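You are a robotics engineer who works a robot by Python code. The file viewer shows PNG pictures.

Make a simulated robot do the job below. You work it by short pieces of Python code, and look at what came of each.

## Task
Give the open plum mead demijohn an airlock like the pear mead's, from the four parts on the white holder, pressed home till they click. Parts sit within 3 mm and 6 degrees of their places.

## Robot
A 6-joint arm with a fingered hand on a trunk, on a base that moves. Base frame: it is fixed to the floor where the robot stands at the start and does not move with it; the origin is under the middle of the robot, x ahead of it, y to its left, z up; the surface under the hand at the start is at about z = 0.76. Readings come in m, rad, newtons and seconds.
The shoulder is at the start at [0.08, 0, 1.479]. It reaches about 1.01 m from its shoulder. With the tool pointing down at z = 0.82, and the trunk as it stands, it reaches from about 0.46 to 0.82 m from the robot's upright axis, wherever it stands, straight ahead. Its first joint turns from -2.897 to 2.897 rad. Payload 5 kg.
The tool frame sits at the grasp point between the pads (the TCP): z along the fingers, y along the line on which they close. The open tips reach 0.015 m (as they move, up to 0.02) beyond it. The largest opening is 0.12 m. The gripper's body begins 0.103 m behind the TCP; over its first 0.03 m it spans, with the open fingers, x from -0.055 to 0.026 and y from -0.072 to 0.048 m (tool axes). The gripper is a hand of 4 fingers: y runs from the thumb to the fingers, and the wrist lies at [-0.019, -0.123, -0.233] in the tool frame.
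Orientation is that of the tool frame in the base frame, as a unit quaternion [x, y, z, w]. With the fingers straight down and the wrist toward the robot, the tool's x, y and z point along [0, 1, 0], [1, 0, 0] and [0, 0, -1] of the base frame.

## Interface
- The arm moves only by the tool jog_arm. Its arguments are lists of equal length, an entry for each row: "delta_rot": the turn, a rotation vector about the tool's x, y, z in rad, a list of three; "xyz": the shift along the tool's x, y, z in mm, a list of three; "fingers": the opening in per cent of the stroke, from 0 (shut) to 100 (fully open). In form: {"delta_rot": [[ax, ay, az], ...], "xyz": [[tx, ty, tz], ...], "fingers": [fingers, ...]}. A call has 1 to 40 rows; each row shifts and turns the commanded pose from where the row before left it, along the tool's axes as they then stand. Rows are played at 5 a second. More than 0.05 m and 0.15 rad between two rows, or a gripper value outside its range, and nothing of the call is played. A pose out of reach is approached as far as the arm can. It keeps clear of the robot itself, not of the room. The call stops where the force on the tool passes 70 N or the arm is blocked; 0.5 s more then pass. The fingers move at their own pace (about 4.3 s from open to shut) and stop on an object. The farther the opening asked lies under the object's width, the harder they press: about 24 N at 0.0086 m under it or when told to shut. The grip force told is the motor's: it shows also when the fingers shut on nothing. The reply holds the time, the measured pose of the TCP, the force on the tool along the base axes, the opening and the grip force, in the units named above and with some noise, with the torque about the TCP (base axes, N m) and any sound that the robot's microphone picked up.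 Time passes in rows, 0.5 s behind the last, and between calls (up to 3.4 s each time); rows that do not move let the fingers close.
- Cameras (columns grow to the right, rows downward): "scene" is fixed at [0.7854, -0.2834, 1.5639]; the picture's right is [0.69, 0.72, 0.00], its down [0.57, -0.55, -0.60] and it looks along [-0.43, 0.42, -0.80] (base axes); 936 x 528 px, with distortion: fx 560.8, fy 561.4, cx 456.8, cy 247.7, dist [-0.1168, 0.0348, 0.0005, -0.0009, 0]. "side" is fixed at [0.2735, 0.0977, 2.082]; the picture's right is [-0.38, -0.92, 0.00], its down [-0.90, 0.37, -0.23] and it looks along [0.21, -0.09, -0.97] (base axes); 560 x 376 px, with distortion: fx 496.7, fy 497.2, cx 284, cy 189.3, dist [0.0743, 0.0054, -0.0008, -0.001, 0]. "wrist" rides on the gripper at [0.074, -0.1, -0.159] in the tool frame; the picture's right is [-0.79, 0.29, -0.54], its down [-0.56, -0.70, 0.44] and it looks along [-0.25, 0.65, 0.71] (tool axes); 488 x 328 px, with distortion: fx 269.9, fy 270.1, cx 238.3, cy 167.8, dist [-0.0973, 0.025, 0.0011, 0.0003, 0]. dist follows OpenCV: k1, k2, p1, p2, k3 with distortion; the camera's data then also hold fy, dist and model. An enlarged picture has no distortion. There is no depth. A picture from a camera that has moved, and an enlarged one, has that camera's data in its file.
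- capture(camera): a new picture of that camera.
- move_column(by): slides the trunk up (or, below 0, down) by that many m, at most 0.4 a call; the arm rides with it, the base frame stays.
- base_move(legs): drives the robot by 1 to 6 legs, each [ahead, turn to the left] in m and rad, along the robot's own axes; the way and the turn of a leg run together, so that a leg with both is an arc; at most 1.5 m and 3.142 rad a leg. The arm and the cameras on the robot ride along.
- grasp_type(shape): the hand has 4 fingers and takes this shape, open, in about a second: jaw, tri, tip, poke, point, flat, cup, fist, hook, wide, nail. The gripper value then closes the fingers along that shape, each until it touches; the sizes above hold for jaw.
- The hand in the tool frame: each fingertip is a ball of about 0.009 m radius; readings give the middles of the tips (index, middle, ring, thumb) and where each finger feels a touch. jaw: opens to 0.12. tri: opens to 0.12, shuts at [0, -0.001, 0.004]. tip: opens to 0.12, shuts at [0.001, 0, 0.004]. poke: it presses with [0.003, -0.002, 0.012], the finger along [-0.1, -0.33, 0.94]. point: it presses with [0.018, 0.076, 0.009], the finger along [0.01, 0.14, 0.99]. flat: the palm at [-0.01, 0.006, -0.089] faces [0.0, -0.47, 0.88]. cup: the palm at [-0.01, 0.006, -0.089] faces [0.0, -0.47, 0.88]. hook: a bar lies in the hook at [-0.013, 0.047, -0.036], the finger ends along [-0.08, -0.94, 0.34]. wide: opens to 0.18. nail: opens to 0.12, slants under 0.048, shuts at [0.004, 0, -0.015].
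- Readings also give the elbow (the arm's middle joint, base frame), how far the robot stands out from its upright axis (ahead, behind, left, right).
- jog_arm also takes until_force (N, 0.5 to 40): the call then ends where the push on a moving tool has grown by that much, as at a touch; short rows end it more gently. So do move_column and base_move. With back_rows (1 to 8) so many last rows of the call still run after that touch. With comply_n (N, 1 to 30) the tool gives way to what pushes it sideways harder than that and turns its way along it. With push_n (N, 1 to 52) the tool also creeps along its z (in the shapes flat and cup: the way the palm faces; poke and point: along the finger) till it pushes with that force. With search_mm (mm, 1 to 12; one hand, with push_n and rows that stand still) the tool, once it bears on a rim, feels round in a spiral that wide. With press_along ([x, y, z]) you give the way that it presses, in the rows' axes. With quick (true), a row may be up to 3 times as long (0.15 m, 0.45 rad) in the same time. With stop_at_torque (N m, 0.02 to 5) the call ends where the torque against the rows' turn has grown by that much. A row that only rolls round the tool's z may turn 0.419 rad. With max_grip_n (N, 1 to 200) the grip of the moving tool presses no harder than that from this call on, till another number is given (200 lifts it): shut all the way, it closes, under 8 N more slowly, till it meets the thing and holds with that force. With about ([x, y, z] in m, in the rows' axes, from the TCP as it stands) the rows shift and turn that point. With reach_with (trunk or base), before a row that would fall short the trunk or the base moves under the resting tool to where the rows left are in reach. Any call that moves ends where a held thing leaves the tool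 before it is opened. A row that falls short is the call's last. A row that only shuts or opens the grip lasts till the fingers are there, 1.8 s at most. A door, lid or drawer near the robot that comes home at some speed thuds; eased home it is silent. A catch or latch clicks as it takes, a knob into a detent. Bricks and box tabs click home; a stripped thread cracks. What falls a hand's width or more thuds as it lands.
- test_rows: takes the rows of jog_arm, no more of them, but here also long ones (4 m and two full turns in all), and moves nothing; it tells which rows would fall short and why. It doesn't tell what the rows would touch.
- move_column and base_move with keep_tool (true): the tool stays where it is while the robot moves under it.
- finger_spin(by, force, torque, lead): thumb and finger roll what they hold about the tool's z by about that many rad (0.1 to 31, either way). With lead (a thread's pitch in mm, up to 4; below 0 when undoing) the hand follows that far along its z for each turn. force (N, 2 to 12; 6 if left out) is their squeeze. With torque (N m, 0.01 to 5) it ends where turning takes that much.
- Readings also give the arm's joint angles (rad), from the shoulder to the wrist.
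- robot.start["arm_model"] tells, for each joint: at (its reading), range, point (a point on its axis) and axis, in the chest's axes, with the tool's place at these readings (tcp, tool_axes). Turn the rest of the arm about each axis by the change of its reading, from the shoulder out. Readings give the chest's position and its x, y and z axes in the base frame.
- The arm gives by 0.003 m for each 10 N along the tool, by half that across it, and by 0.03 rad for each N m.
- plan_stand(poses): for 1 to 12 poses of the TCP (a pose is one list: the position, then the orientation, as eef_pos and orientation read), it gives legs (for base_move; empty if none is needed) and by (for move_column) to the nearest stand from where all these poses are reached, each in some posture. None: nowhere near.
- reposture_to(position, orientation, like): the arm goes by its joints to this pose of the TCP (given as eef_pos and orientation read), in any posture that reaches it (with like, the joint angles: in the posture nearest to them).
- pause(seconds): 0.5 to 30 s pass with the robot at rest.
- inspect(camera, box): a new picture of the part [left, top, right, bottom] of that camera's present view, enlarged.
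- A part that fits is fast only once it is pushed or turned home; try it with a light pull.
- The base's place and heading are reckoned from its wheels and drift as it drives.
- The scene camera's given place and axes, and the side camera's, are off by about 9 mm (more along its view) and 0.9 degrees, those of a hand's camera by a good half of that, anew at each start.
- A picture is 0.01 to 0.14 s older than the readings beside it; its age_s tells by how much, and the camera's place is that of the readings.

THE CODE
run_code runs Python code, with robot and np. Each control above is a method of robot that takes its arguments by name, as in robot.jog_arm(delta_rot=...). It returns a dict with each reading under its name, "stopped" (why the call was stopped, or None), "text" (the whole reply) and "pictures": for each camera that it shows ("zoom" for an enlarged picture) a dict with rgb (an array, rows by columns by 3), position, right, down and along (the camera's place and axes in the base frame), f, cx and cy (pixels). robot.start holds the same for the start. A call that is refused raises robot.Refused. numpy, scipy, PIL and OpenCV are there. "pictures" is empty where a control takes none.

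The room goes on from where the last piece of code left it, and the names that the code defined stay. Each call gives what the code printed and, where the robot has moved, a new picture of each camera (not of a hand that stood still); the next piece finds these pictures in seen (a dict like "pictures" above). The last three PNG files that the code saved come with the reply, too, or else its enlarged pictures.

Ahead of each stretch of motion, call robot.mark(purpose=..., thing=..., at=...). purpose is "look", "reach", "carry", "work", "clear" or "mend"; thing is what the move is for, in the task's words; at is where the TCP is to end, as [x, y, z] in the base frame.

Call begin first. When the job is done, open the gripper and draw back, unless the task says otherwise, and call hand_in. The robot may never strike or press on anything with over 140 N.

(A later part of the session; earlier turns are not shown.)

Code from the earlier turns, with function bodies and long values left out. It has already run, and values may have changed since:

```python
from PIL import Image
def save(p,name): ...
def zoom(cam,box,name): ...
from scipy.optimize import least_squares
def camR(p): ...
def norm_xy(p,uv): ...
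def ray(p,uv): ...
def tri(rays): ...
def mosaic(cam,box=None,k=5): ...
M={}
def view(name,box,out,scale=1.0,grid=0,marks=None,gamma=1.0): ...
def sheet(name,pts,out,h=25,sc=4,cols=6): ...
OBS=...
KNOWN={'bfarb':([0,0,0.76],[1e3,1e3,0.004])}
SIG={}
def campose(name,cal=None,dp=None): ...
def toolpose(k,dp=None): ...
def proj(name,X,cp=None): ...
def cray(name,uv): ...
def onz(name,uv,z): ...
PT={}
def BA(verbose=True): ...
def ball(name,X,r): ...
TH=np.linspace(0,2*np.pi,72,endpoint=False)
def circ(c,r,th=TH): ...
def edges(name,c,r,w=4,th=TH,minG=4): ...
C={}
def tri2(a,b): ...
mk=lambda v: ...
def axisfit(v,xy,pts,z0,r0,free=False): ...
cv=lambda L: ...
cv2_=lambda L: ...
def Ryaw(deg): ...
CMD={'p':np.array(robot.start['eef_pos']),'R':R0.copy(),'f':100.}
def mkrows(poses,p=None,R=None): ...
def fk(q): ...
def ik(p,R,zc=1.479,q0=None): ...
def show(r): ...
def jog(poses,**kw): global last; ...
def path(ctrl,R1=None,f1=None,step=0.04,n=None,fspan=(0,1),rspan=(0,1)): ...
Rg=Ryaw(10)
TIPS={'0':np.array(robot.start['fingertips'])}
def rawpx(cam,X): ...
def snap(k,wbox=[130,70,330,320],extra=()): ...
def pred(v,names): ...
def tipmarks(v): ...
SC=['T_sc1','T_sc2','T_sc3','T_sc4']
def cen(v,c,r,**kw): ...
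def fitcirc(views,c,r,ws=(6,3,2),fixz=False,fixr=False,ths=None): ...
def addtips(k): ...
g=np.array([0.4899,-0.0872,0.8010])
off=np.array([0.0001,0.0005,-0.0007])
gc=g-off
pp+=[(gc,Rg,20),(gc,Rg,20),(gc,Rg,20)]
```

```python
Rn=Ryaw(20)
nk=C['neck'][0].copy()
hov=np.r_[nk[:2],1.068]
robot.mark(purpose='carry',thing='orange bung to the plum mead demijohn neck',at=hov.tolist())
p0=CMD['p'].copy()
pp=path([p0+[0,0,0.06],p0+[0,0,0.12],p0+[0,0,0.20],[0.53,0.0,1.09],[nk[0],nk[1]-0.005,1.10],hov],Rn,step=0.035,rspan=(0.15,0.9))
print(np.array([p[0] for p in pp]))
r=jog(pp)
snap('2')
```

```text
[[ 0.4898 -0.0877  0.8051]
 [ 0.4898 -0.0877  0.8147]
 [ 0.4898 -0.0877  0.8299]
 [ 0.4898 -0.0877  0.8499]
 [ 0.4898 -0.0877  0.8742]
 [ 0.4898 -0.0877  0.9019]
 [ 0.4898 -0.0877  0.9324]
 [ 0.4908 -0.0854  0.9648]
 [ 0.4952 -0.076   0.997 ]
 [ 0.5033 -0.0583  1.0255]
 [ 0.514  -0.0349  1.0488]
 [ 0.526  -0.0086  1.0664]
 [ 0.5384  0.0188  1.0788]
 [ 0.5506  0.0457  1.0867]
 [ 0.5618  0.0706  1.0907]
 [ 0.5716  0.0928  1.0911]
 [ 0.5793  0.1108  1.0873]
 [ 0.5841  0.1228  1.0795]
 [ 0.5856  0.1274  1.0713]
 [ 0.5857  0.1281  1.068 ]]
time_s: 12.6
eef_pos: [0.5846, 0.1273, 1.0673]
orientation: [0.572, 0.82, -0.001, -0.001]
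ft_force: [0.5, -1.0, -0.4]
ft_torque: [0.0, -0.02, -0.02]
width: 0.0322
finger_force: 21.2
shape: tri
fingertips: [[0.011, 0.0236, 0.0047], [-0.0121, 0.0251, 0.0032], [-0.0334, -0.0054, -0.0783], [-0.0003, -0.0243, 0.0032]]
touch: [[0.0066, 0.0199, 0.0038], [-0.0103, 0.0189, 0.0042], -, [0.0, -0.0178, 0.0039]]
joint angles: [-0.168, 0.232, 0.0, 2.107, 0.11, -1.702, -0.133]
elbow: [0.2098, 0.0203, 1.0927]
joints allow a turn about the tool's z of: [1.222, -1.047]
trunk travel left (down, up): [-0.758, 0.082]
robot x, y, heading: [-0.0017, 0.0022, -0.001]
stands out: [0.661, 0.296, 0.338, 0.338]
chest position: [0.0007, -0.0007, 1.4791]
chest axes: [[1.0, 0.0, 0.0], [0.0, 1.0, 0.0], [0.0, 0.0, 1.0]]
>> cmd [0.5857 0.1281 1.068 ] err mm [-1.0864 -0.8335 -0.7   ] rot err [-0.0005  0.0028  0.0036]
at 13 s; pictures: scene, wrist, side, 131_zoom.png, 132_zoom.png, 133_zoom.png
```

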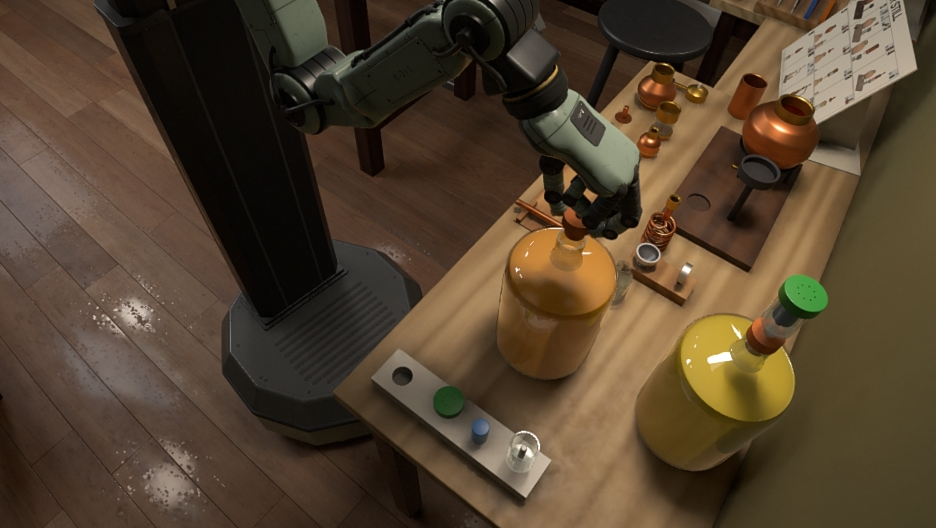

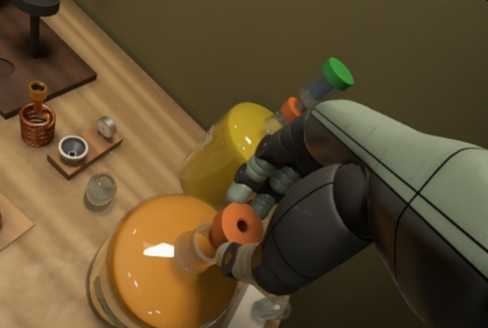

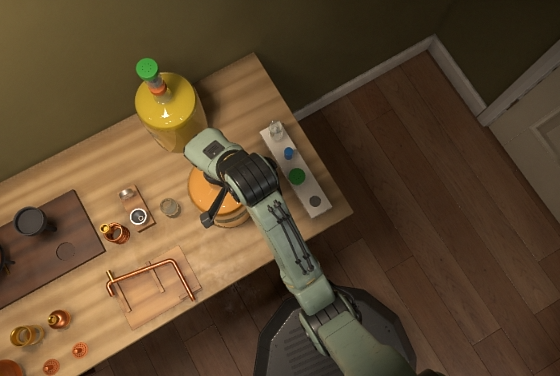

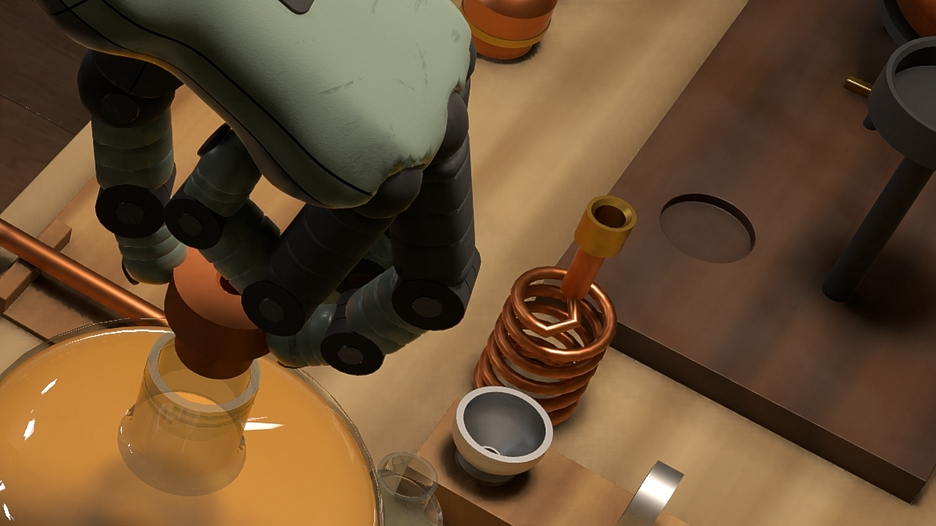

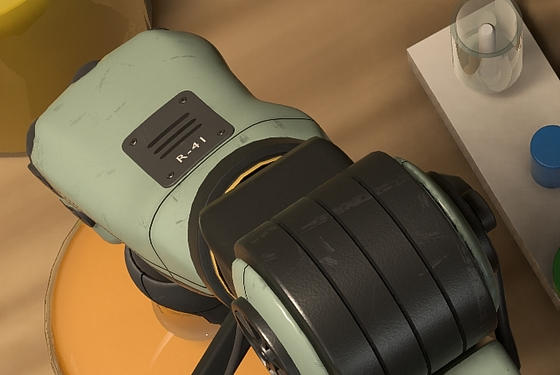

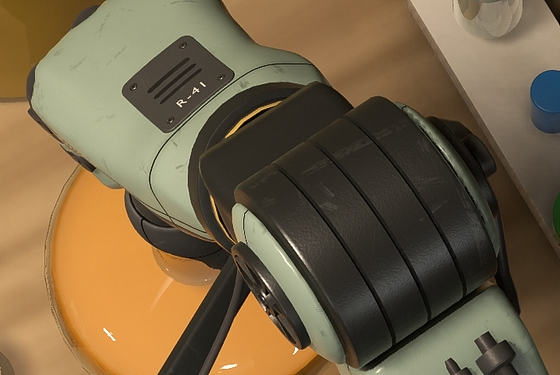

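```python
M['w2']=mosaic('wrist',[0,40,370,328],4)
t,R=toolpose('2')
bt=fitcirc(['w2','s2'],t+[0.0005,0,0.0005],0.0195,(8,4,2),fixr=True); print(bt, R.T@(bt[0]-t))
print('neck w2+s0',fitcirc(['w2','s0'],C['neck'][0],0.0183,(5,3,2)))
def around(v,X,h,out,sc,marks,g=0.75):
    u=proj(v,X); return view(v,[u[0]-h,u[1]-h,u[0]+h,u[1]+h],out,sc,25,marks,g)
def mm(v): return [(proj(v,circ(bt[0],.0195)),(0,255,0)),(proj(v,circ(bt[0]-[0,0,.016],.0195)),(0,255,0)),(proj(v,circ(bt[0]-[0,0,.034],.0135)),(255,255,255)),(proj(v,circ(*C['neck'][:2])),(0,255,255))]
a=around('w2',t-[0,0,.025],170,None,2.3,mm('w2'));b=around('s2',t-[0,0,.025],115,None,3.4,mm('s2'))
def hs(ims,out):
    h=max(i.shape[0] for i in ims); Image.fromarray(np.hstack([np.pad(i,((0,h-i.shape[0]),(0,0),(0,0))) for i in ims])).save(out)
def vs(fs,out):
    ims=[np.array(Image.open(f)) for f in fs]; w=max(i.shape[1] for i in ims); Image.fromarray(np.vstack([np.pad(i,((0,0),(0,w-i.shape[1]),(0,0))) for i in ims])).save(out)
sheet('s2',pred('s2',SC),'t1.jpg');sheet('d2',pred('d2',SC),'t2.jpg');sheet('w2',pred('w2',['pear','bfar','bfarb','brass','wb2','tube']),'t3.jpg')
vs(['t1.jpg','t2.jpg','t3.jpg'],'b.png');hs([a,b],'a.png')
```

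```text
(array([0.5876, 0.1271, 1.0671]), 0.0195, 0.202, 68) [-0.0013  0.0028  0.0002]
neck w2+s0 (array([0.5858, 0.1278, 1.0207]), 0.01839, 0.08, 102)
at 13 s; pictures: b.png, a.png
```

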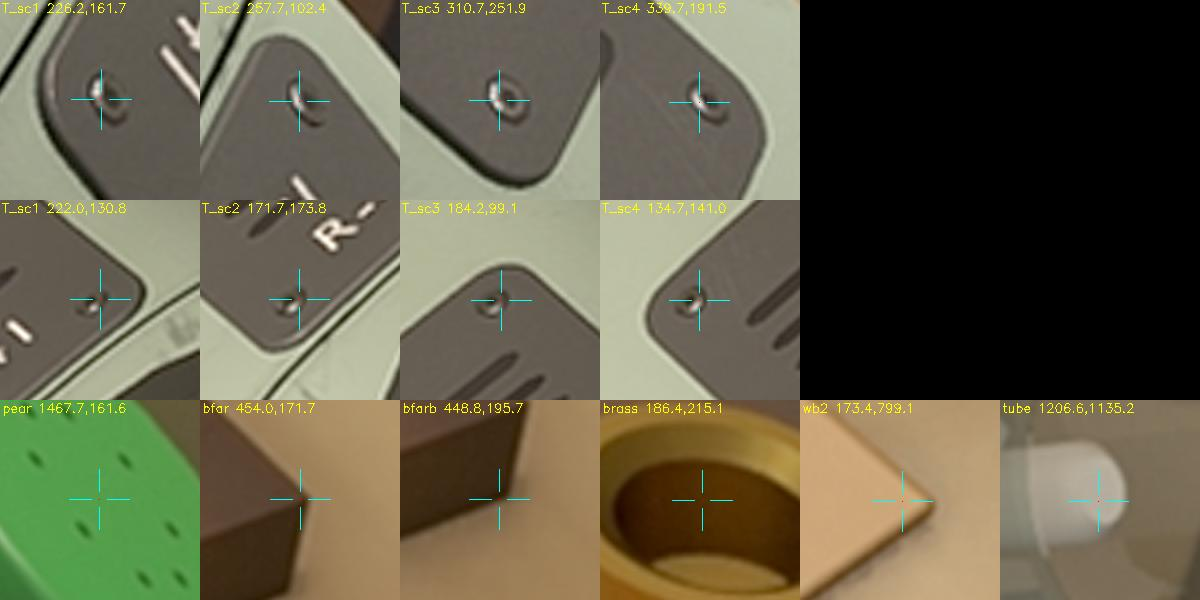

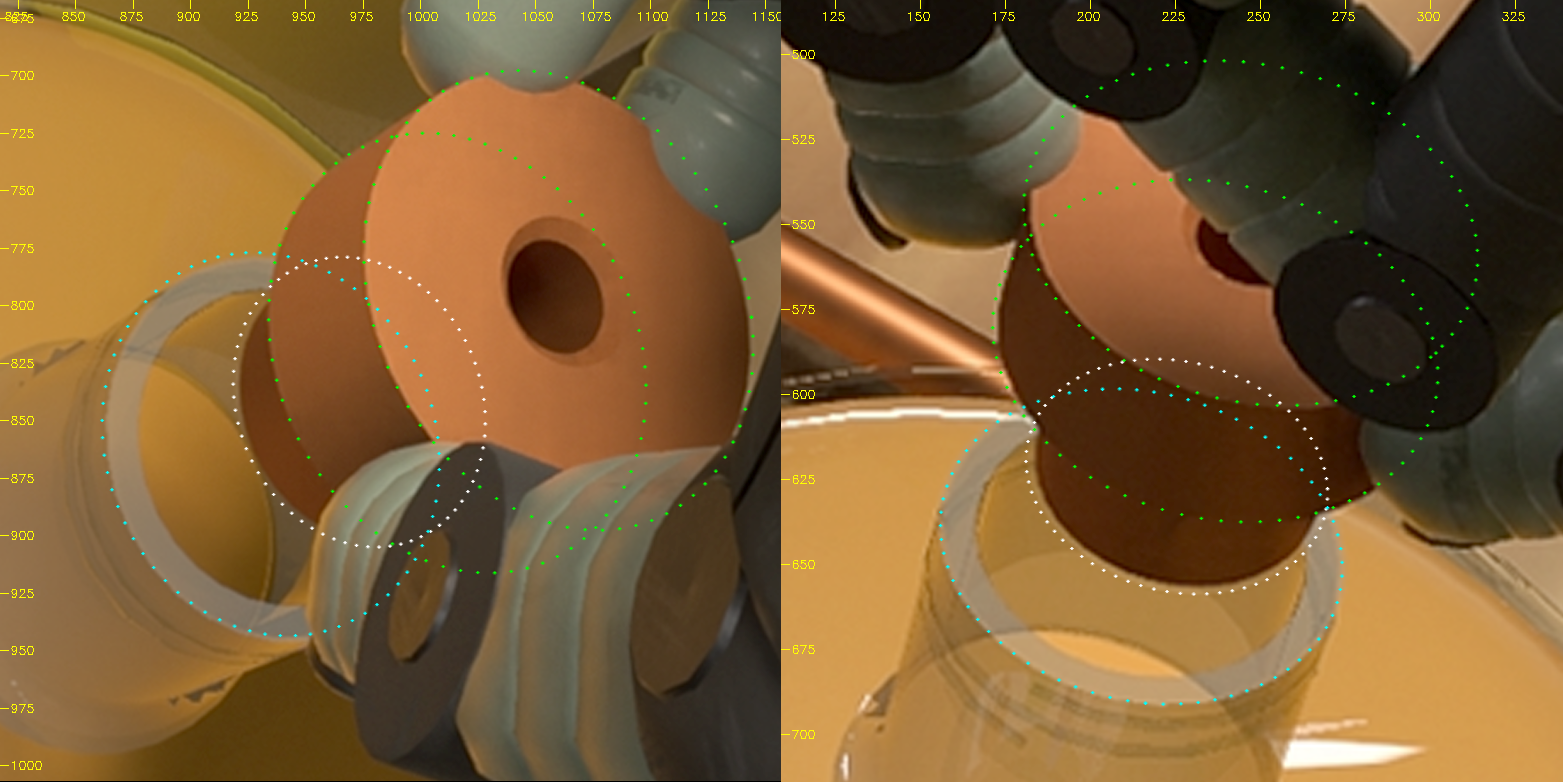

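```python
OBS['s2']=dict(T_sc1=(227.8,162.3),T_sc2=(259.8,103),T_sc3=(313,252),T_sc4=(342,191.8))
OBS['d2']=dict(T_sc1=(219.8,131.5),T_sc2=(169.5,174.5),T_sc3=(182,99.4),T_sc4=(132.8,141.3))
OBS['w2']=dict(pear=(1469,160.7),bfar=(456.3,172),bfarb=(451.5,194.8),wb2=(181.5,800),tube=(1208.3,1132.5),neck=cen('w2',np.array([0.5858,0.1278,1.0207]),0.01837,ws=(3,2),fixr=True)[0])
BA()
for k in C:
    if k!='body': C[k]=fitcirc(['s0','d0'],PT[k],C[k][1],(3,2))
C['body']=fitcirc(['s0','w1'],C['body'][0],.019,(4,3,2))
C['neck']=fitcirc(['s0','d0','w2'],C['neck'][0],.0183,(3,2))
for k in C: print(k,C[k])
t,R=toolpose('2')
bt=fitcirc(['w2','s2'],bt[0],0.0195,(6,4,2)); print(bt, R.T@(bt[0]-t))
bb=fitcirc(['w2','s2'],bt[0]-[0,0,.034],0.0127,(4,3,2)); print(bb, R.T@(bb[0]-t))
def mm(v): return [(proj(v,circ(*bt[:2])),(0,255,0)),(proj(v,circ(bt[0]-[0,0,.016],bt[1])),(0,255,0)),(proj(v,circ(*bb[:2])),(255,255,255)),(proj(v,circ(*C['neck'][:2])),(0,255,255))]+tipmarks(v)
hs([around('w2',t-[0,0,.015],190,None,2.1,mm('w2')),around('s2',t-[0,0,.025],115,None,3.4,mm('s2'))],'a.png')
```

```text
cost 32.42300093870341 232 123
  res s0 T_thb0 [ 3.6213 -1.0209]
  res s0 T_rng0 [-3.4647  0.5296]
  res w0 T_idx0 [-0.0186 -2.1551]
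  res w0 T_mid0 [ 0.4415 -1.8609]
  res w1 T_idx1 [-1.0271  2.629 ]
  res w1 T_mid1 [-0.3004  2.4169]
scene [ 0.0012 -0.0033 -0.0024 -0.0037  0.0174 -0.0095] [0.0012 0.0012 0.0009 0.0014 0.0016 0.0011]
side [ 0.0025 -0.0013 -0.0043 -0.0028  0.0014 -0.0064] [0.0014 0.0019 0.0013 0.0015 0.0011 0.0015]
wrist [-0.001  -0.0036 -0.0075  0.007  -0.0034 -0.0037] [0.0005 0.0005 0.0007 0.0015 0.0018 0.0015]
dp 0 [ 0.0002 -0.0003  0.      0.0001 -0.0032  0.0012]
dp 1 [-0.0001 -0.0001 -0.0001 -0.0005  0.0011 -0.0002]
dp 2 [-0.0001  0.0004  0.      0.      0.0007 -0.0006]
T_idx0 [0.0085 0.0682 0.0047] [0.0003 0.0004 0.0004]
T_idx1 [0.0111 0.0395 0.0051] [0.0003 0.0004 0.0004]
T_mid0 [-0.0138  0.0687  0.005 ] [0.0003 0.0004 0.0004]
T_mid1 [-0.0106  0.0391  0.004 ] [0.0003 0.0004 0.0004]
T_rng0 [-0.0357  0.0687 -0.0002] [0.0004 0.0004 0.0003]
T_sc1 [-0.0286 -0.0255 -0.1548] [0.0005 0.0005 0.0005]
T_sc2 [-0.0045 -0.0256 -0.1548] [0.0005 0.0005 0.0005]
T_sc3 [-0.0286 -0.0008 -0.1369] [0.0005 0.0005 0.0005]
T_sc4 [-0.0044 -0.0008 -0.1369] [0.0005 0.0005 0.0005]
T_thb0 [-0.0001 -0.0686  0.0022] [0.0004 0.0004 0.0004]
bell [ 0.6343 -0.0694  0.8253] [0.0006 0.0005 0.0009]
bfar [0.7661 0.4979 0.778 ] [0.0009 0.0008 0.0009]
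bfarb [0.7662 0.4979 0.7609] [0.001  0.0008 0.001 ]
bnear [0.578  0.4711 0.7779] [0.0009 0.0007 0.0009]
bnearb [0.5781 0.471  0.7609] [0.0009 0.0007 0.001 ]
brass [0.6047 0.4239 0.8854] [0.0007 0.0006 0.0007]
bung [ 0.4905 -0.0873  0.8007] [0.0006 0.0005 0.0007]
c1 [ 0.4516 -0.0608  0.7845] [0.0006 0.0005 0.0007]
c2 [ 0.4604 -0.1239  0.7845] [0.0006 0.0006 0.0007]
c3 [ 0.7285 -0.0216  0.7846] [0.0006 0.0005 0.0007]
c4 [ 0.7371 -0.0846  0.7845] [0.0006 0.0005 0.0007]
lid [ 0.5699 -0.0674  0.7989] [0.0006 0.0005 0.0009]
neck [0.5857 0.1279 1.0201] [0.0005 0.0004 0.0005]
pear [0.8303 0.1752 1.1193] [0.0006 0.0005 0.0006]
pin1 [0.3672 0.6031 0.7921] [0.0011 0.001  0.0011]
pin2 [0.3566 0.6776 0.7921] [0.0012 0.0011 0.0011]
tube [ 0.6982 -0.0581  0.8544] [0.0006 0.0005 0.0006]
wb1 [0.3616 0.4701 0.7633] [0.001  0.0008 0.001 ]
wb2 [0.5221 0.2913 0.7633] [0.0008 0.0005 0.001 ]
bung (array([ 0.4904, -0.0874,  0.8006]), 0.01949, 0.005, 141)
lid (array([ 0.5699, -0.0673,  0.799 ]), 0.02212, 0.145, 136)
bell (array([ 0.6343, -0.0693,  0.8255]), 0.01164, 0.182, 139)
neck (array([0.5857, 0.128 , 1.02  ]), 0.01831, 0.111, 181)
body (array([ 0.6981, -0.058 ,  0.863 ]), 0.01898, 0.058, 114)
pear (array([0.8304, 0.1753, 1.1188]), 0.02215, 0.112, 141)
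(array([0.5881, 0.1275, 1.0665]), 0.01939, 0.062, 73) [-0.0014  0.0033  0.0008]
(array([0.5876, 0.1273, 1.0326]), 0.01276, 0.017, 62) [-0.0014  0.0029  0.0347]
at 13 s; pictures: a.png
```

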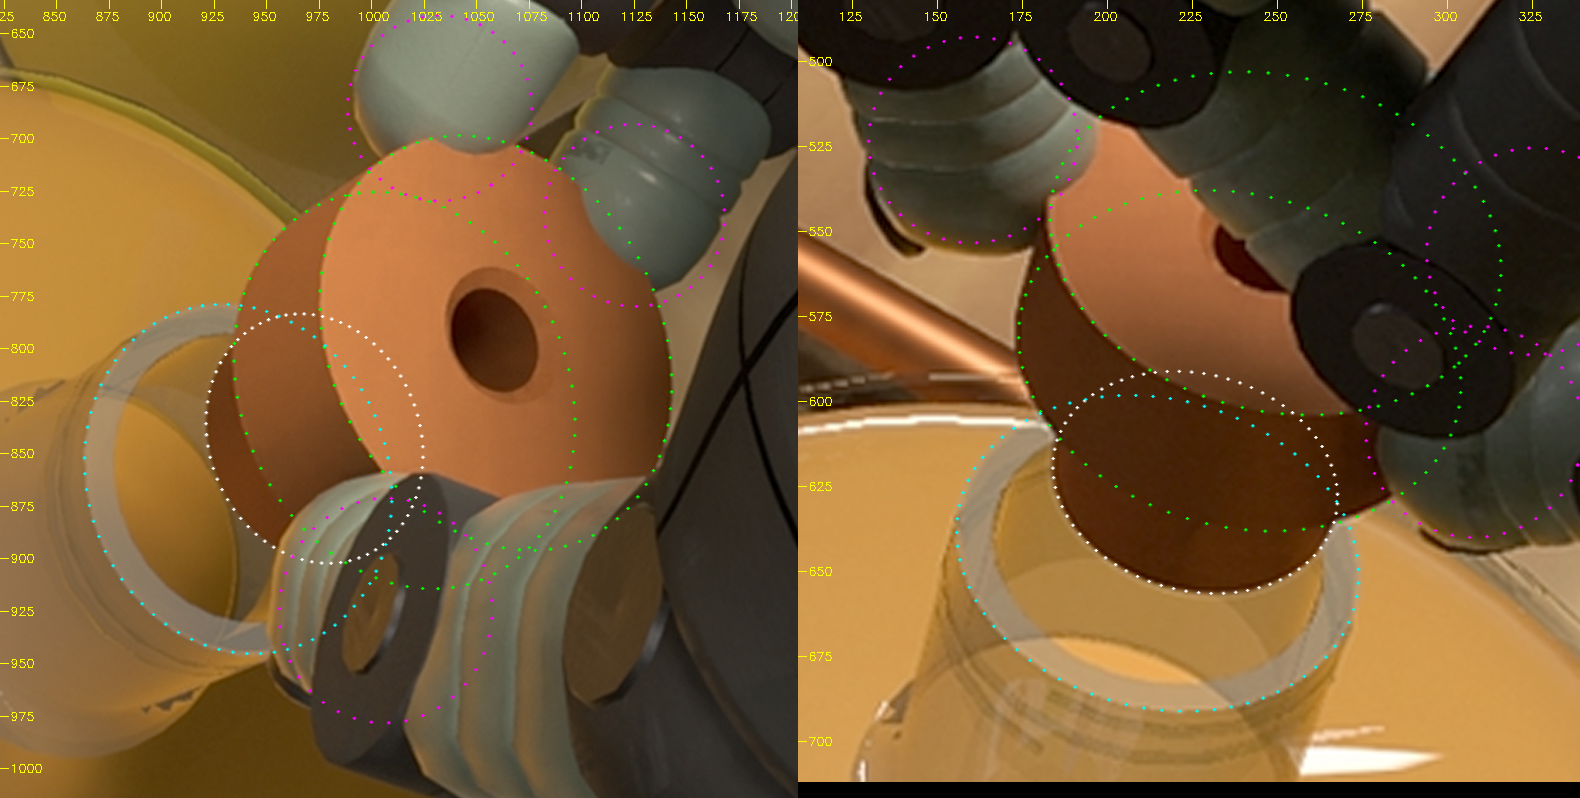

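```python
p0=CMD['p'].copy(); d=np.array([-0.0020,0.0006,0])
robot.mark(purpose='work',thing='press the orange bung home in the plum mead demijohn neck',at=(p0+d+[0,0,-0.031]).tolist())
pp=[(p0+d*0.6+[0,0,-0.004],Rn,20)]+[(p0+d+[0,0,-z],Rn,20) for z in [.009,.013,.017,.021,.024,.027,.029,.031,.033,.035,.037]]
r=jog(pp,until_force=14)
zoom('wrist',[170,150,320,270],'a');zoom('scene',[530,195,620,275],'b')
```

```text
time_s: 15.3
eef_pos: [0.5838, 0.1283, 1.0358]
orientation: [0.573, 0.819, 0.001, 0.002]
ft_force: [-1.5, -1.3, 9.8]
ft_torque: [-0.03, 0.02, 0.0]
width: 0.0323
finger_force: 23.3
shape: tri
fingertips: [[0.011, 0.0236, 0.0047], [-0.0121, 0.0251, 0.0032], [-0.0334, -0.0054, -0.0783], [0.0003, -0.0248, 0.0036]]
touch: [[0.0072, 0.0195, 0.005], [-0.0098, 0.0185, 0.0029], -, [-0.0009, -0.0172, 0.0035]]
joint angles: [-0.171, 0.182, 0.0, 2.065, 0.108, -1.604, -0.141]
elbow: [0.1889, 0.0175, 1.0854]
joints allow a turn about the tool's z of: [1.396, -1.222]
trunk travel left (down, up): [-0.758, 0.082]
robot x, y, heading: [-0.0017, 0.0022, -0.001]
stands out: [0.659, 0.296, 0.338, 0.338]
chest position: [-0.0006, -0.0, 1.4797]
chest axes: [[1.0, 0.0, 0.0011], [0.0, 1.0, 0.0003], [-0.0011, -0.0003, 1.0]]
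>> cmd [0.5837 0.1287 1.031 ] err mm [ 0.1136 -0.4335  4.8   ] rot err [-0.0007 -0.0044  0.0008]
a (327, 488, 3) {'position': array([0.4619, 0.1634, 1.1958]), 'right': array([ 0.5383, -0.643 ,  0.5448]), 'down': array([-0.4628, -0.7658, -0.4464]), 'along': array([ 0.7043, -0.0119, -0.7098]), 'f': 722.9, 'cx': 225.4, 'cy': 48.1, 'age_s': 0.041}
b (526, 936, 3) {'position': array([ 0.7854, -0.2834,  1.5639]), 'right': array([0.6946, 0.7194, 0.    ]), 'down': array([ 0.5738, -0.554 , -0.6033]), 'along': array([-0.434 ,  0.419 , -0.7975]), 'f': 3647.0, 'cx': -307.8, 'cy': 346.3, 'age_s': 0.067}
at 15 s; pictures: scene, wrist, side, a.png, b.png
```

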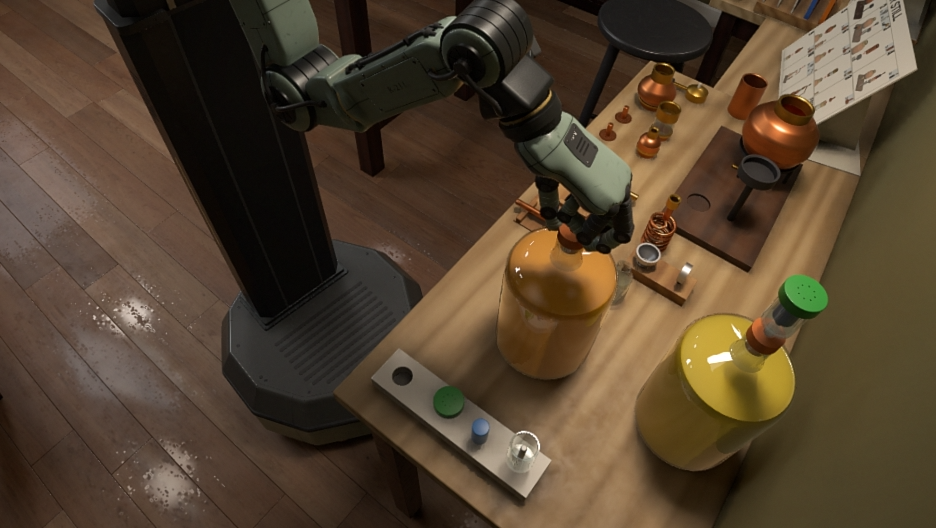

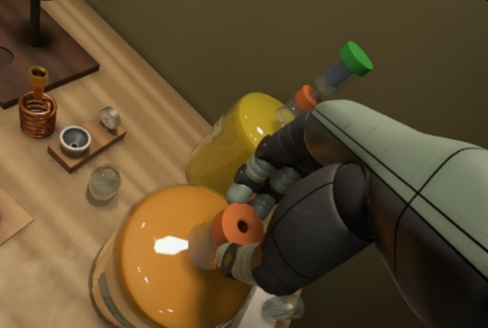

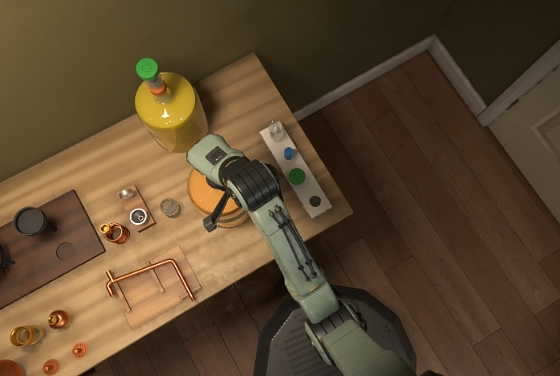

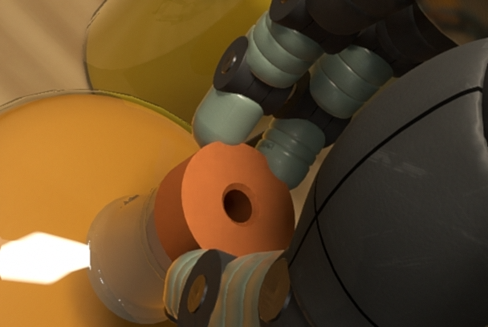

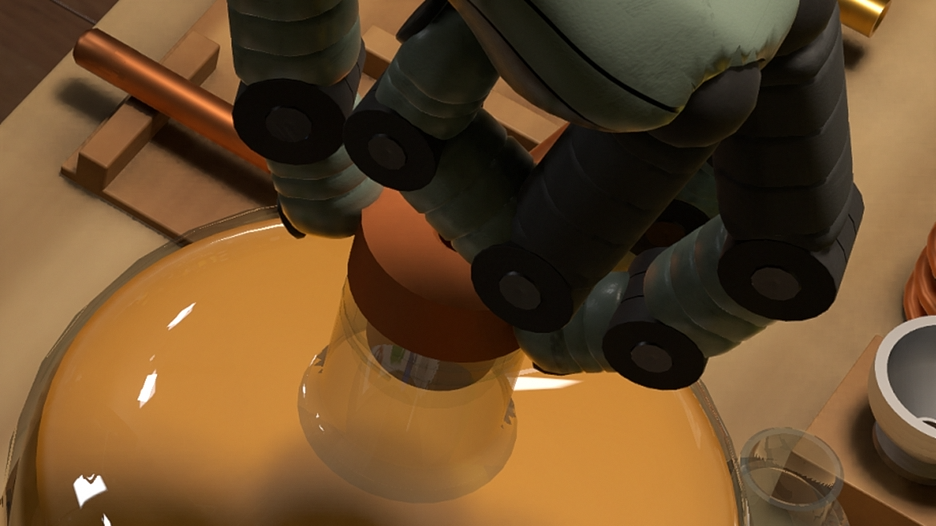

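```python
print(last['stopped'],[k for k in last])
p0=CMD['p'].copy()
pp=[(p0+[0,0,-z],Rn,20) for z in [.0015,.003,.0045,.006]]
r=jog(pp,until_force=16)
zoom('wrist',[170,150,320,270],'a');zoom('scene',[530,195,620,275],'b')
```

```text
None ['stopped', 'text', 'time_s', 'eef_pos', 'orientation', 'ft_force', 'ft_torque', 'width', 'finger_force', 'shape', 'fingertips', 'touch', 'joint angles', 'elbow', "joints allow a turn about the tool's z of", 'trunk travel left (down, up)', 'robot x, y, heading', 'stands out', 'chest position', 'chest axes', 'pictures']
time_s: 16.6
eef_pos: [0.5827, 0.1287, 1.0335]
orientation: [0.573, 0.82, 0.003, 0.004]
ft_force: [-2.5, -2.5, 18.9]
ft_torque: [-0.02, 0.04, -0.01]
width: 0.0338
finger_force: 23.9
shape: tri
fingertips: [[0.0108, 0.0233, 0.0039], [-0.0118, 0.0247, 0.0036], [-0.0334, -0.0054, -0.0783], [0.0003, -0.0248, 0.0036]]
touch: [[0.0073, 0.0192, 0.004], [-0.0097, 0.019, 0.0028], -, [-0.001, -0.0181, 0.0031]]
joint angles: [-0.171, 0.176, 0.0, 2.061, 0.106, -1.59, -0.141]
elbow: [0.1857, 0.0185, 1.0869]
joints allow a turn about the tool's z of: [1.396, -1.222]
trunk travel left (down, up): [-0.758, 0.082]
robot x, y, heading: [-0.0017, 0.0022, -0.001]
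stands out: [0.659, 0.296, 0.338, 0.338]
chest position: [-0.0042, -0.0011, 1.48]
chest axes: [[1.0, -0.0001, 0.0021], [0.0001, 1.0, 0.0006], [-0.0021, -0.0006, 1.0]]
heard: snap
>> cmd [0.5837 0.1287 1.025 ] err mm [-0.9864 -0.0335  8.5   ] rot err [ 0.0003 -0.01    0.0019]
a (327, 488, 3) {'position': array([0.4606, 0.1622, 1.1912]), 'right': array([ 0.5367, -0.6424,  0.547 ]), 'down': array([-0.4607, -0.7663, -0.4478]), 'along': array([ 0.7069, -0.0117, -0.7072]), 'f': 722.9, 'cx': 225.4, 'cy': 48.1, 'age_s': 0.044}
b (526, 936, 3) {'position': array([ 0.7854, -0.2834,  1.5639]), 'right': array([0.6946, 0.7194, 0.    ]), 'down': array([ 0.5738, -0.554 , -0.6033]), 'along': array([-0.434 ,  0.419 , -0.7975]), 'f': 3647.0, 'cx': -307.8, 'cy': 346.3, 'age_s': 0.103}
at 17 s; pictures: scene, wrist, side, a.png, b.png
```

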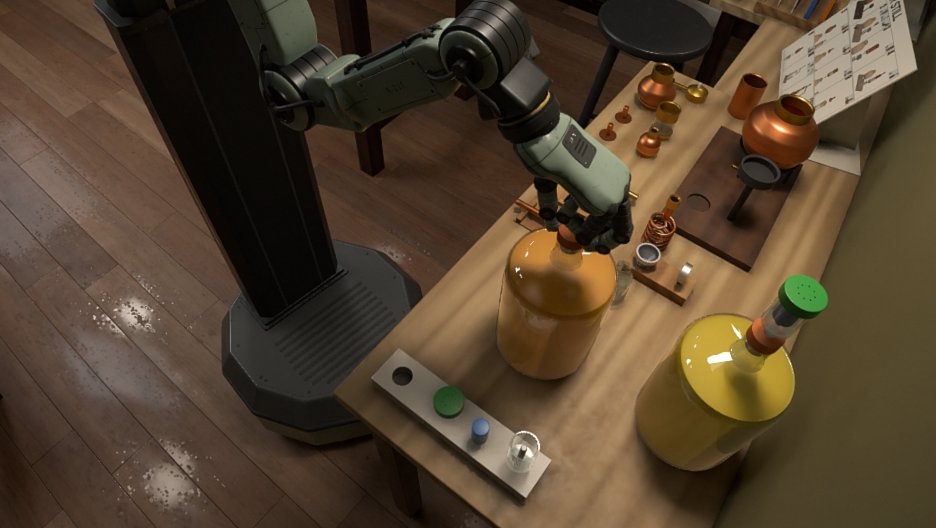

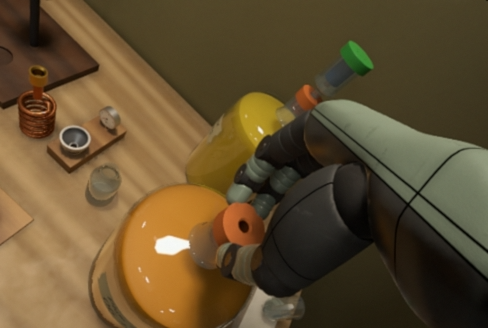

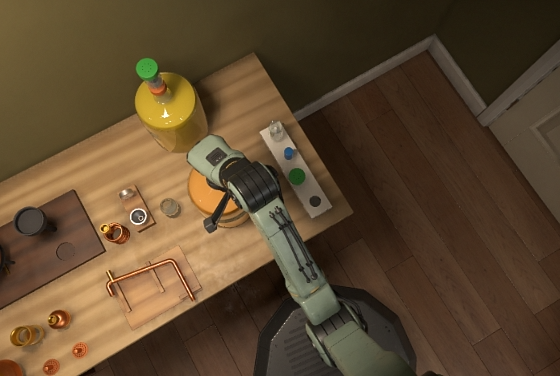

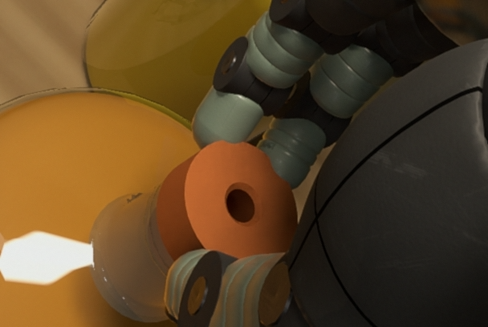

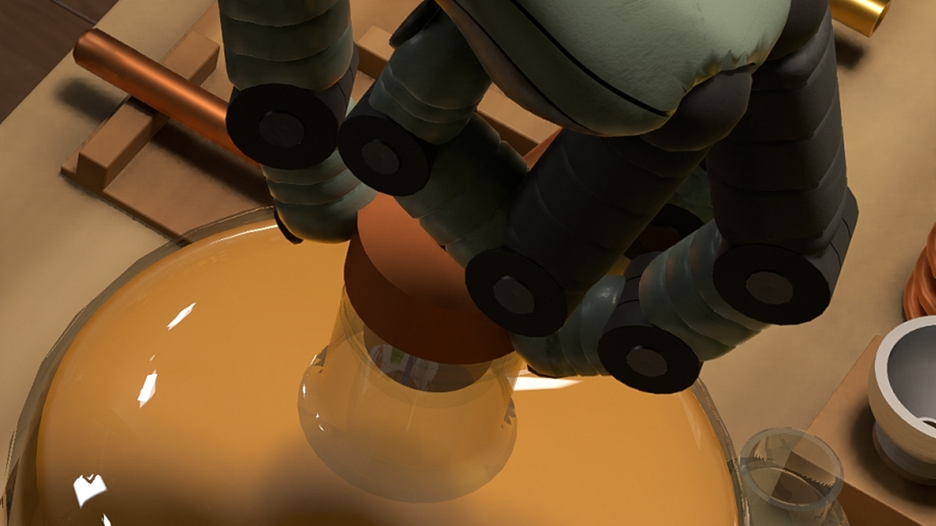

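```python
p0=CMD['p'].copy()
robot.mark(purpose='work',thing='light pull on the orange bung to check that it holds',at=[p0[0],p0[1],1.037])
pp=[(np.r_[p0[:2],z],Rn,20) for z in [1.030,1.034,1.0365,1.0385,1.0385,1.0385]]
r=jog(pp)
zoom('scene',[530,195,620,275],'b')
```

```text
time_s: 17.9
eef_pos: [0.5833, 0.1289, 1.0365]
orientation: [0.572, 0.82, 0.0, 0.0]
ft_force: [-0.6, -0.9, -5.1]
mean force: [-1.27, -0.55, -3.81]
ft_torque: [0.01, 0.0, 0.03]
width: 0.0327
finger_force: 24.2
shape: tri
fingertips: [[0.0111, 0.0236, 0.004], [-0.0122, 0.0251, 0.0037], [-0.0334, -0.0054, -0.0783], [-0.0005, -0.024, 0.0037]]
touch: [[0.0076, 0.0192, 0.0042], [-0.0102, 0.0191, 0.0041], -, [-0.0012, -0.0171, 0.0025]]
joint angles: [-0.169, 0.182, 0.0, 2.07, 0.108, -1.613, -0.141]
elbow: [0.1899, 0.0191, 1.0852]
joints allow a turn about the tool's z of: [1.396, -1.222]
trunk travel left (down, up): [-0.758, 0.082]
robot x, y, heading: [-0.0017, 0.0022, -0.001]
stands out: [0.659, 0.296, 0.338, 0.338]
chest position: [0.0008, 0.0006, 1.4788]
chest axes: [[1.0, 0.0, -0.0003], [0.0, 1.0, -0.0001], [0.0003, 0.0001, 1.0]]
>> cmd [0.5837 0.1287 1.0385] err mm [-0.3864  0.1665 -2.    ] rot err [0.     0.     0.0036]
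b (526, 936, 3) {'position': array([ 0.7854, -0.2834,  1.5639]), 'right': array([0.6946, 0.7194, 0.    ]), 'down': array([ 0.5738, -0.554 , -0.6033]), 'along': array([-0.434 ,  0.419 , -0.7975]), 'f': 3647.0, 'cx': -307.8, 'cy': 346.3, 'age_s': 0.099}
at 18 s; pictures: scene, wrist, side, b.png
```

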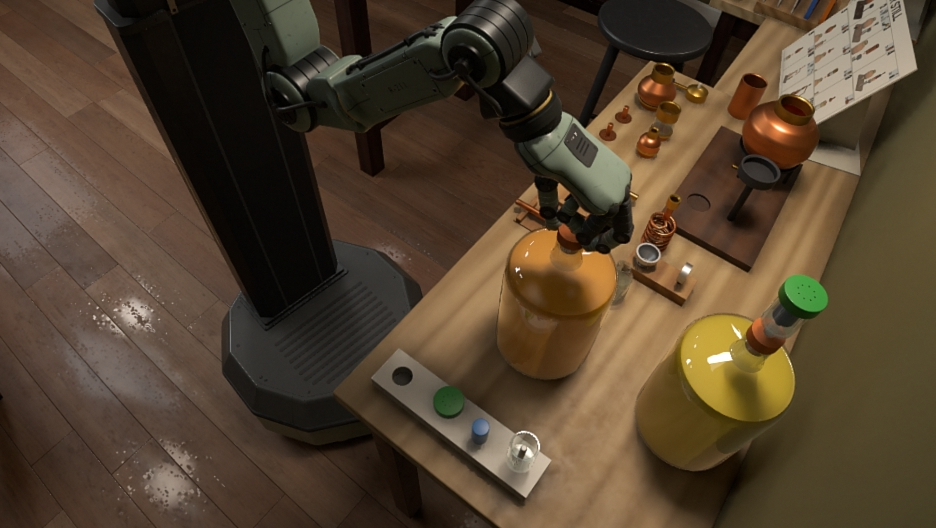

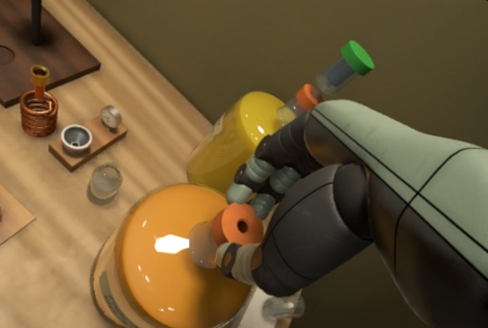

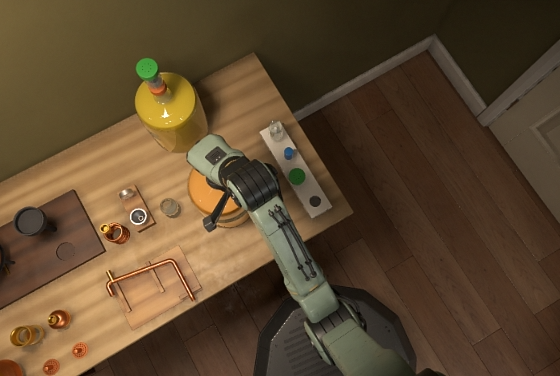

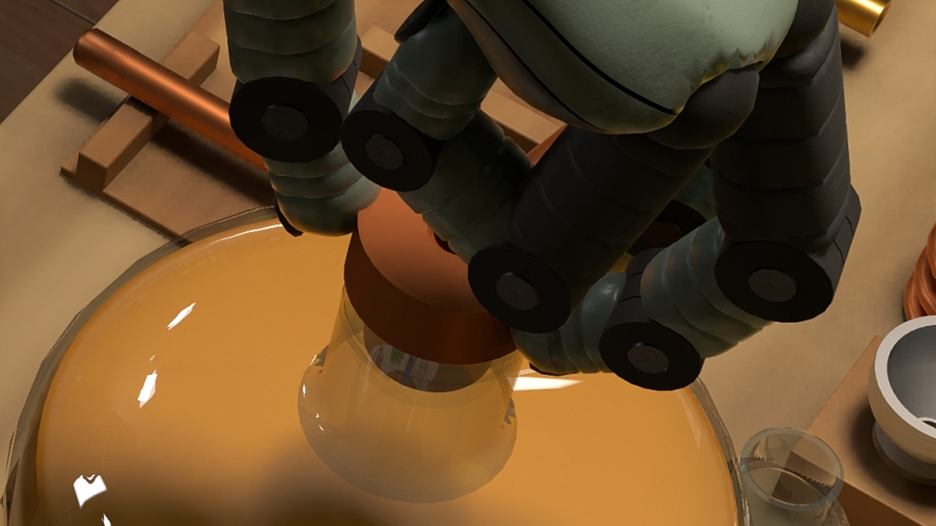

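```python
p0=CMD['p'].copy()
robot.mark(purpose='clear',thing='orange bung in the plum mead demijohn',at=(p0+[0,0,0.05]).tolist())
r=jog([(p0,Rn,48)])
r=robot.move_column(by=0.05); last=r; print(r['eef_pos'],r['stopped'])
CMD['p']=CMD['p']+[0,0,0.05]
g=np.array([0.6982,-0.058,0.845])-Rn@[-0.0007,0.002,0]
robot.mark(purpose='reach',thing='clear airlock body on the white holder',at=g.tolist())
gc=g+[0.0005,0,0.0007]
pp=path([[0.66,0.0,1.10],[gc[0],gc[1],1.04],[gc[0],gc[1],0.95],[gc[0],gc[1],0.89],gc],step=0.04)
print(np.array([p[0] for p in pp]))
r=jog(pp)
snap('3',extra=[C['neck'][0]+[0,0,0.03]])
t,R=toolpose('3'); print('body in tool',R.T@(C['body'][0]-t))
bs=fitcirc(['s3','d3'],C['neck'][0]+[0,0,.016],.0195,(4,3,2)); print('seated bung',bs)
hs([around('w3',t-[0,0,.015],260,None,1.5,mk('w3')),around('s3',bs[0],115,None,3.4,[(proj('s3',circ(*bs[:2])),(0,255,0))])],'a.png')
```

```text
time_s: 20.0
eef_pos: [0.5834, 0.129, 1.0364]
orientation: [0.573, 0.82, 0.0, 0.0]
ft_force: [0.7, 0.3, -0.2]
mean force: [-0.07, -0.08, -0.28]
ft_torque: [0.02, 0.02, 0.02]
width: 0.0583
finger_force: 0.1
shape: tri
fingertips: [[0.0116, 0.0381, 0.0046], [-0.0112, 0.0382, 0.004], [-0.0331, -0.0078, -0.0655], [-0.0002, -0.0391, 0.0034]]
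joint angles: [-0.171, 0.182, 0.0, 2.068, 0.108, -1.611, -0.141]
elbow: [0.1899, 0.0191, 1.0852]
joints allow a turn about the tool's z of: [1.396, -1.222]
trunk travel left (down, up): [-0.758, 0.082]
robot x, y, heading: [-0.0017, 0.0022, -0.001]
stands out: [0.667, 0.296, 0.338, 0.338]
chest position: [0.0004, 0.0005, 1.4789]
chest axes: [[1.0, 0.0, -0.0001], [0.0, 1.0, 0.0], [0.0001, 0.0, 1.0]]
>> cmd [0.5837 0.1287 1.0385] err mm [-0.2864  0.2665 -2.1   ] rot err [0.     0.     0.0019]
[0.584, 0.1296, 1.0854] None
[[ 0.5861  0.1247  1.0888]
 [ 0.5928  0.1134  1.0897]
 [ 0.6032  0.0959  1.0906]
 [ 0.6168  0.0731  1.091 ]
 [ 0.6328  0.0462  1.0897]
 [ 0.6507  0.0164  1.085 ]
 [ 0.6691 -0.0139  1.0732]
 [ 0.6845 -0.0389  1.0486]
 [ 0.6933 -0.0528  1.0139]
 [ 0.6963 -0.0576  0.9769]
 [ 0.6966 -0.058   0.9419]
 [ 0.6966 -0.058   0.9105]
 [ 0.6966 -0.058   0.884 ]
 [ 0.6966 -0.058   0.8635]
 [ 0.6966 -0.058   0.8504]
 [ 0.6966 -0.058   0.8457]]
time_s: 24.8
eef_pos: [0.6957, -0.0591, 0.8435]
orientation: [0.573, 0.82, 0.0, 0.001]
ft_force: [-0.5, 0.0, -0.2]
ft_torque: [0.0, 0.0, -0.02]
width: 0.0585
finger_force: 0.1
shape: tri
fingertips: [[0.0116, 0.0381, 0.0046], [-0.0112, 0.0382, 0.004], [-0.0328, -0.0091, -0.066], [-0.0002, -0.0391, 0.0034]]
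joint angles: [0.23, 0.389, 0.0, 1.031, 0.433, -0.904, -0.763]
elbow: [0.2637, -0.0424, 1.1638]
joints allow a turn about the tool's z of: [1.92, -0.698]
trunk travel left (down, up): [-0.808, 0.032]
robot x, y, heading: [-0.0017, 0.0022, -0.001]
stands out: [0.779, 0.296, 0.338, 0.338]
chest position: [-0.0007, -0.0003, 1.5292]
chest axes: [[1.0, 0.0, 0.0], [0.0, 1.0, 0.0001], [0.0, -0.0001, 1.0]]
>> cmd [ 0.6966 -0.058   0.8457] err mm [-0.8812 -1.0737 -2.2   ] rot err [-0.0011 -0.0016  0.0019]
body in tool [ 0.0002  0.0027 -0.0195]
seated bung (array([0.5858, 0.1278, 1.0365]), 0.0195, 0.006, 144)
at 25 s; pictures: scene, wrist, side, a.png
```

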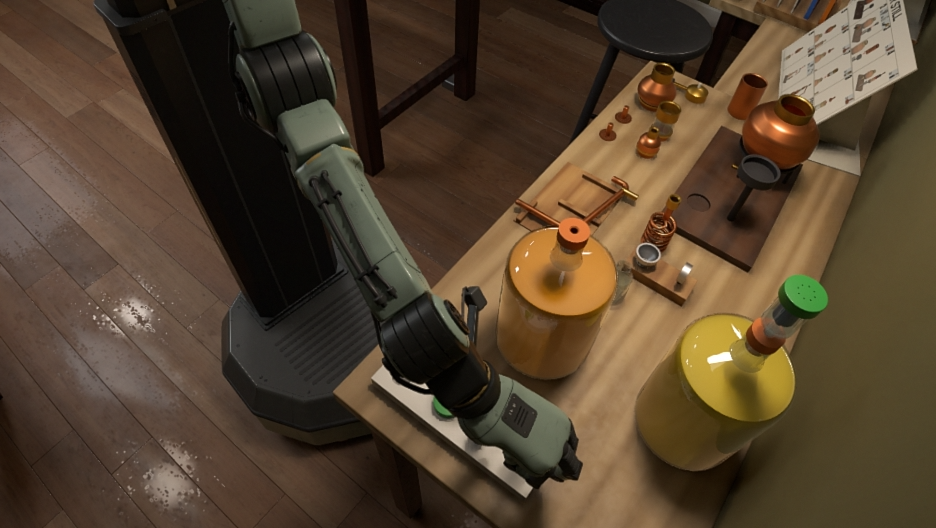

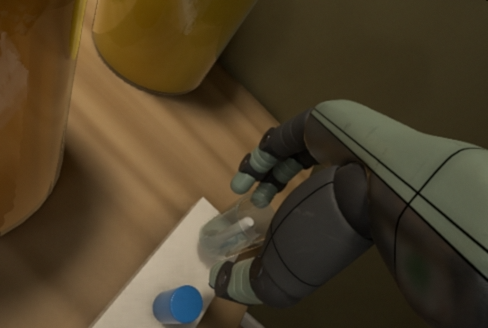

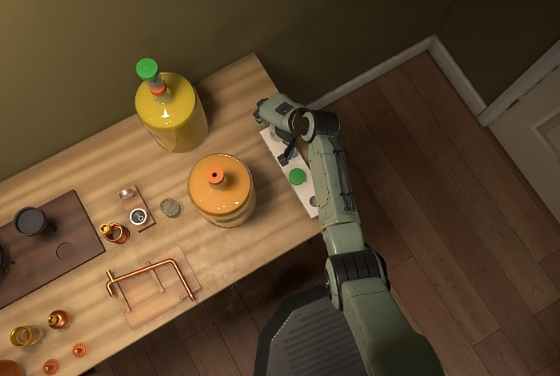

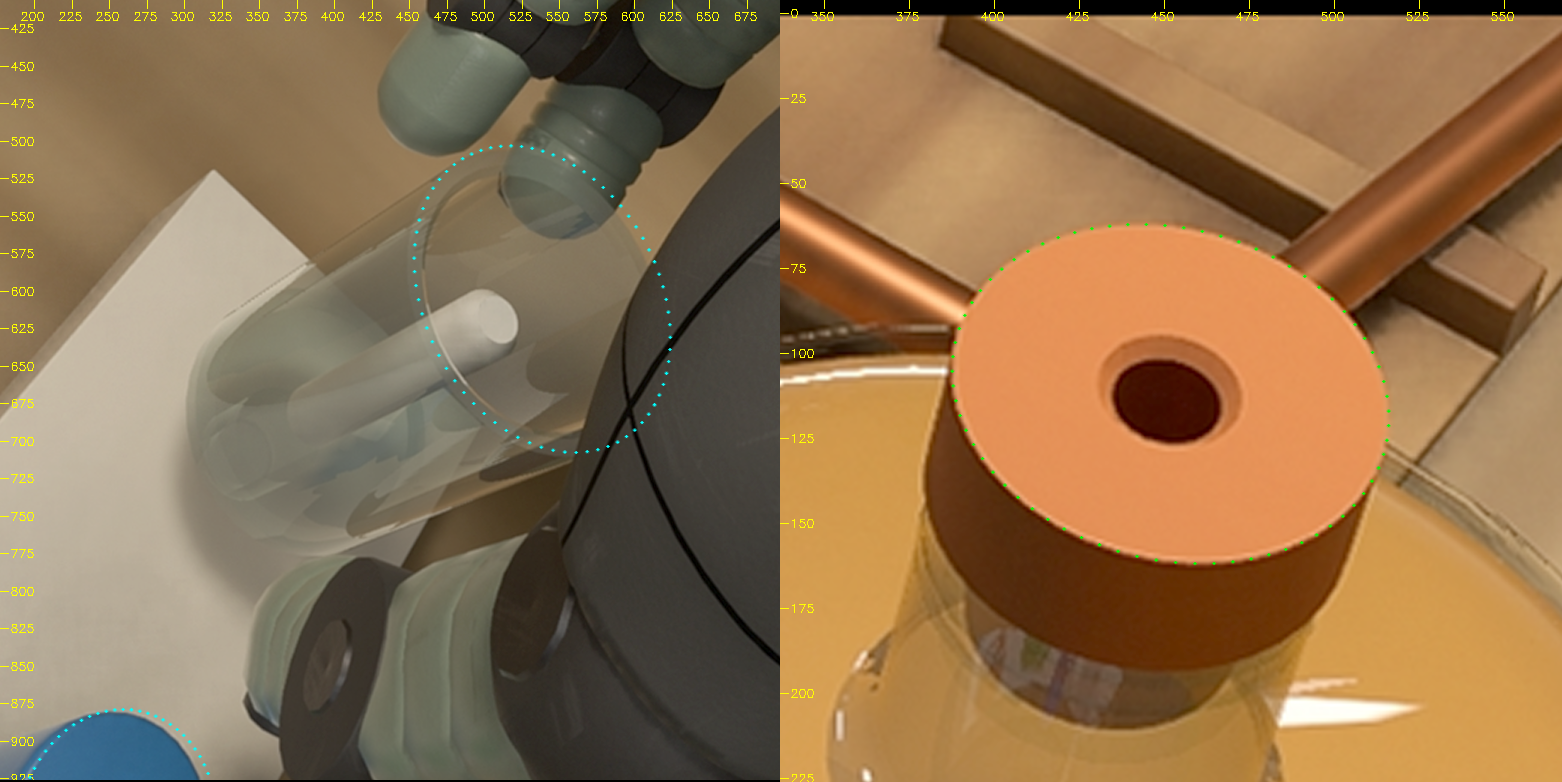

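```python
CMD['p']=np.array(last['eef_pos'])+[0,0,0.0005]
p0=CMD['p'].copy()
r=jog([(p0,Rn,19)])
snap('4')
t,R=toolpose('4')
bd=fitcirc(['w4'],C['body'][0],.019,(6,4,2),fixz=True,fixr=True); print(bd,R.T@(bd[0]-t))
around('w4',t-[0,0,.015],260,'a.png',1.7,mk('w4')+[(list(pred('w4',['c3','tube']).values()),(255,0,0),3)])
```

```text
time_s: 26.3
eef_pos: [0.6955, -0.0589, 0.8434]
orientation: [0.573, 0.82, 0.0, 0.0]
ft_force: [1.1, 0.0, -0.3]
mean force: [0.07, 0.14, 0.22]
ft_torque: [-0.02, 0.0, -0.01]
width: 0.0311
finger_force: 17.2
shape: tri
fingertips: [[0.0114, 0.0222, 0.0045], [-0.0105, 0.0248, 0.0034], [-0.033, -0.0092, -0.0715], [0.0003, -0.0247, 0.0026]]
touch: [[0.0073, 0.016, 0.0056], [-0.0087, 0.0178, 0.0049], -, [-0.0005, -0.0179, 0.003]]
joint angles: [0.23, 0.387, 0.0, 1.031, 0.433, -0.906, -0.763]
elbow: [0.2637, -0.0424, 1.1638]
joints allow a turn about the tool's z of: [1.92, -0.698]
trunk travel left (down, up): [-0.808, 0.032]
robot x, y, heading: [-0.0017, 0.0022, -0.001]
stands out: [0.769, 0.296, 0.338, 0.338]
chest position: [-0.0007, -0.0003, 1.5292]
chest axes: [[1.0, 0.0, 0.0], [0.0, 1.0, 0.0], [0.0, 0.0, 1.0]]
>> cmd [ 0.6957 -0.0591  0.844 ] err mm [-0.2  0.2 -0.6] rot err [0.     0.     0.0019]
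(array([ 0.6975, -0.0583,  0.863 ]), 0.019, 0.109, 20) [-0.0001  0.0021 -0.0196]
at 26 s; pictures: scene, wrist, side, a.png
```

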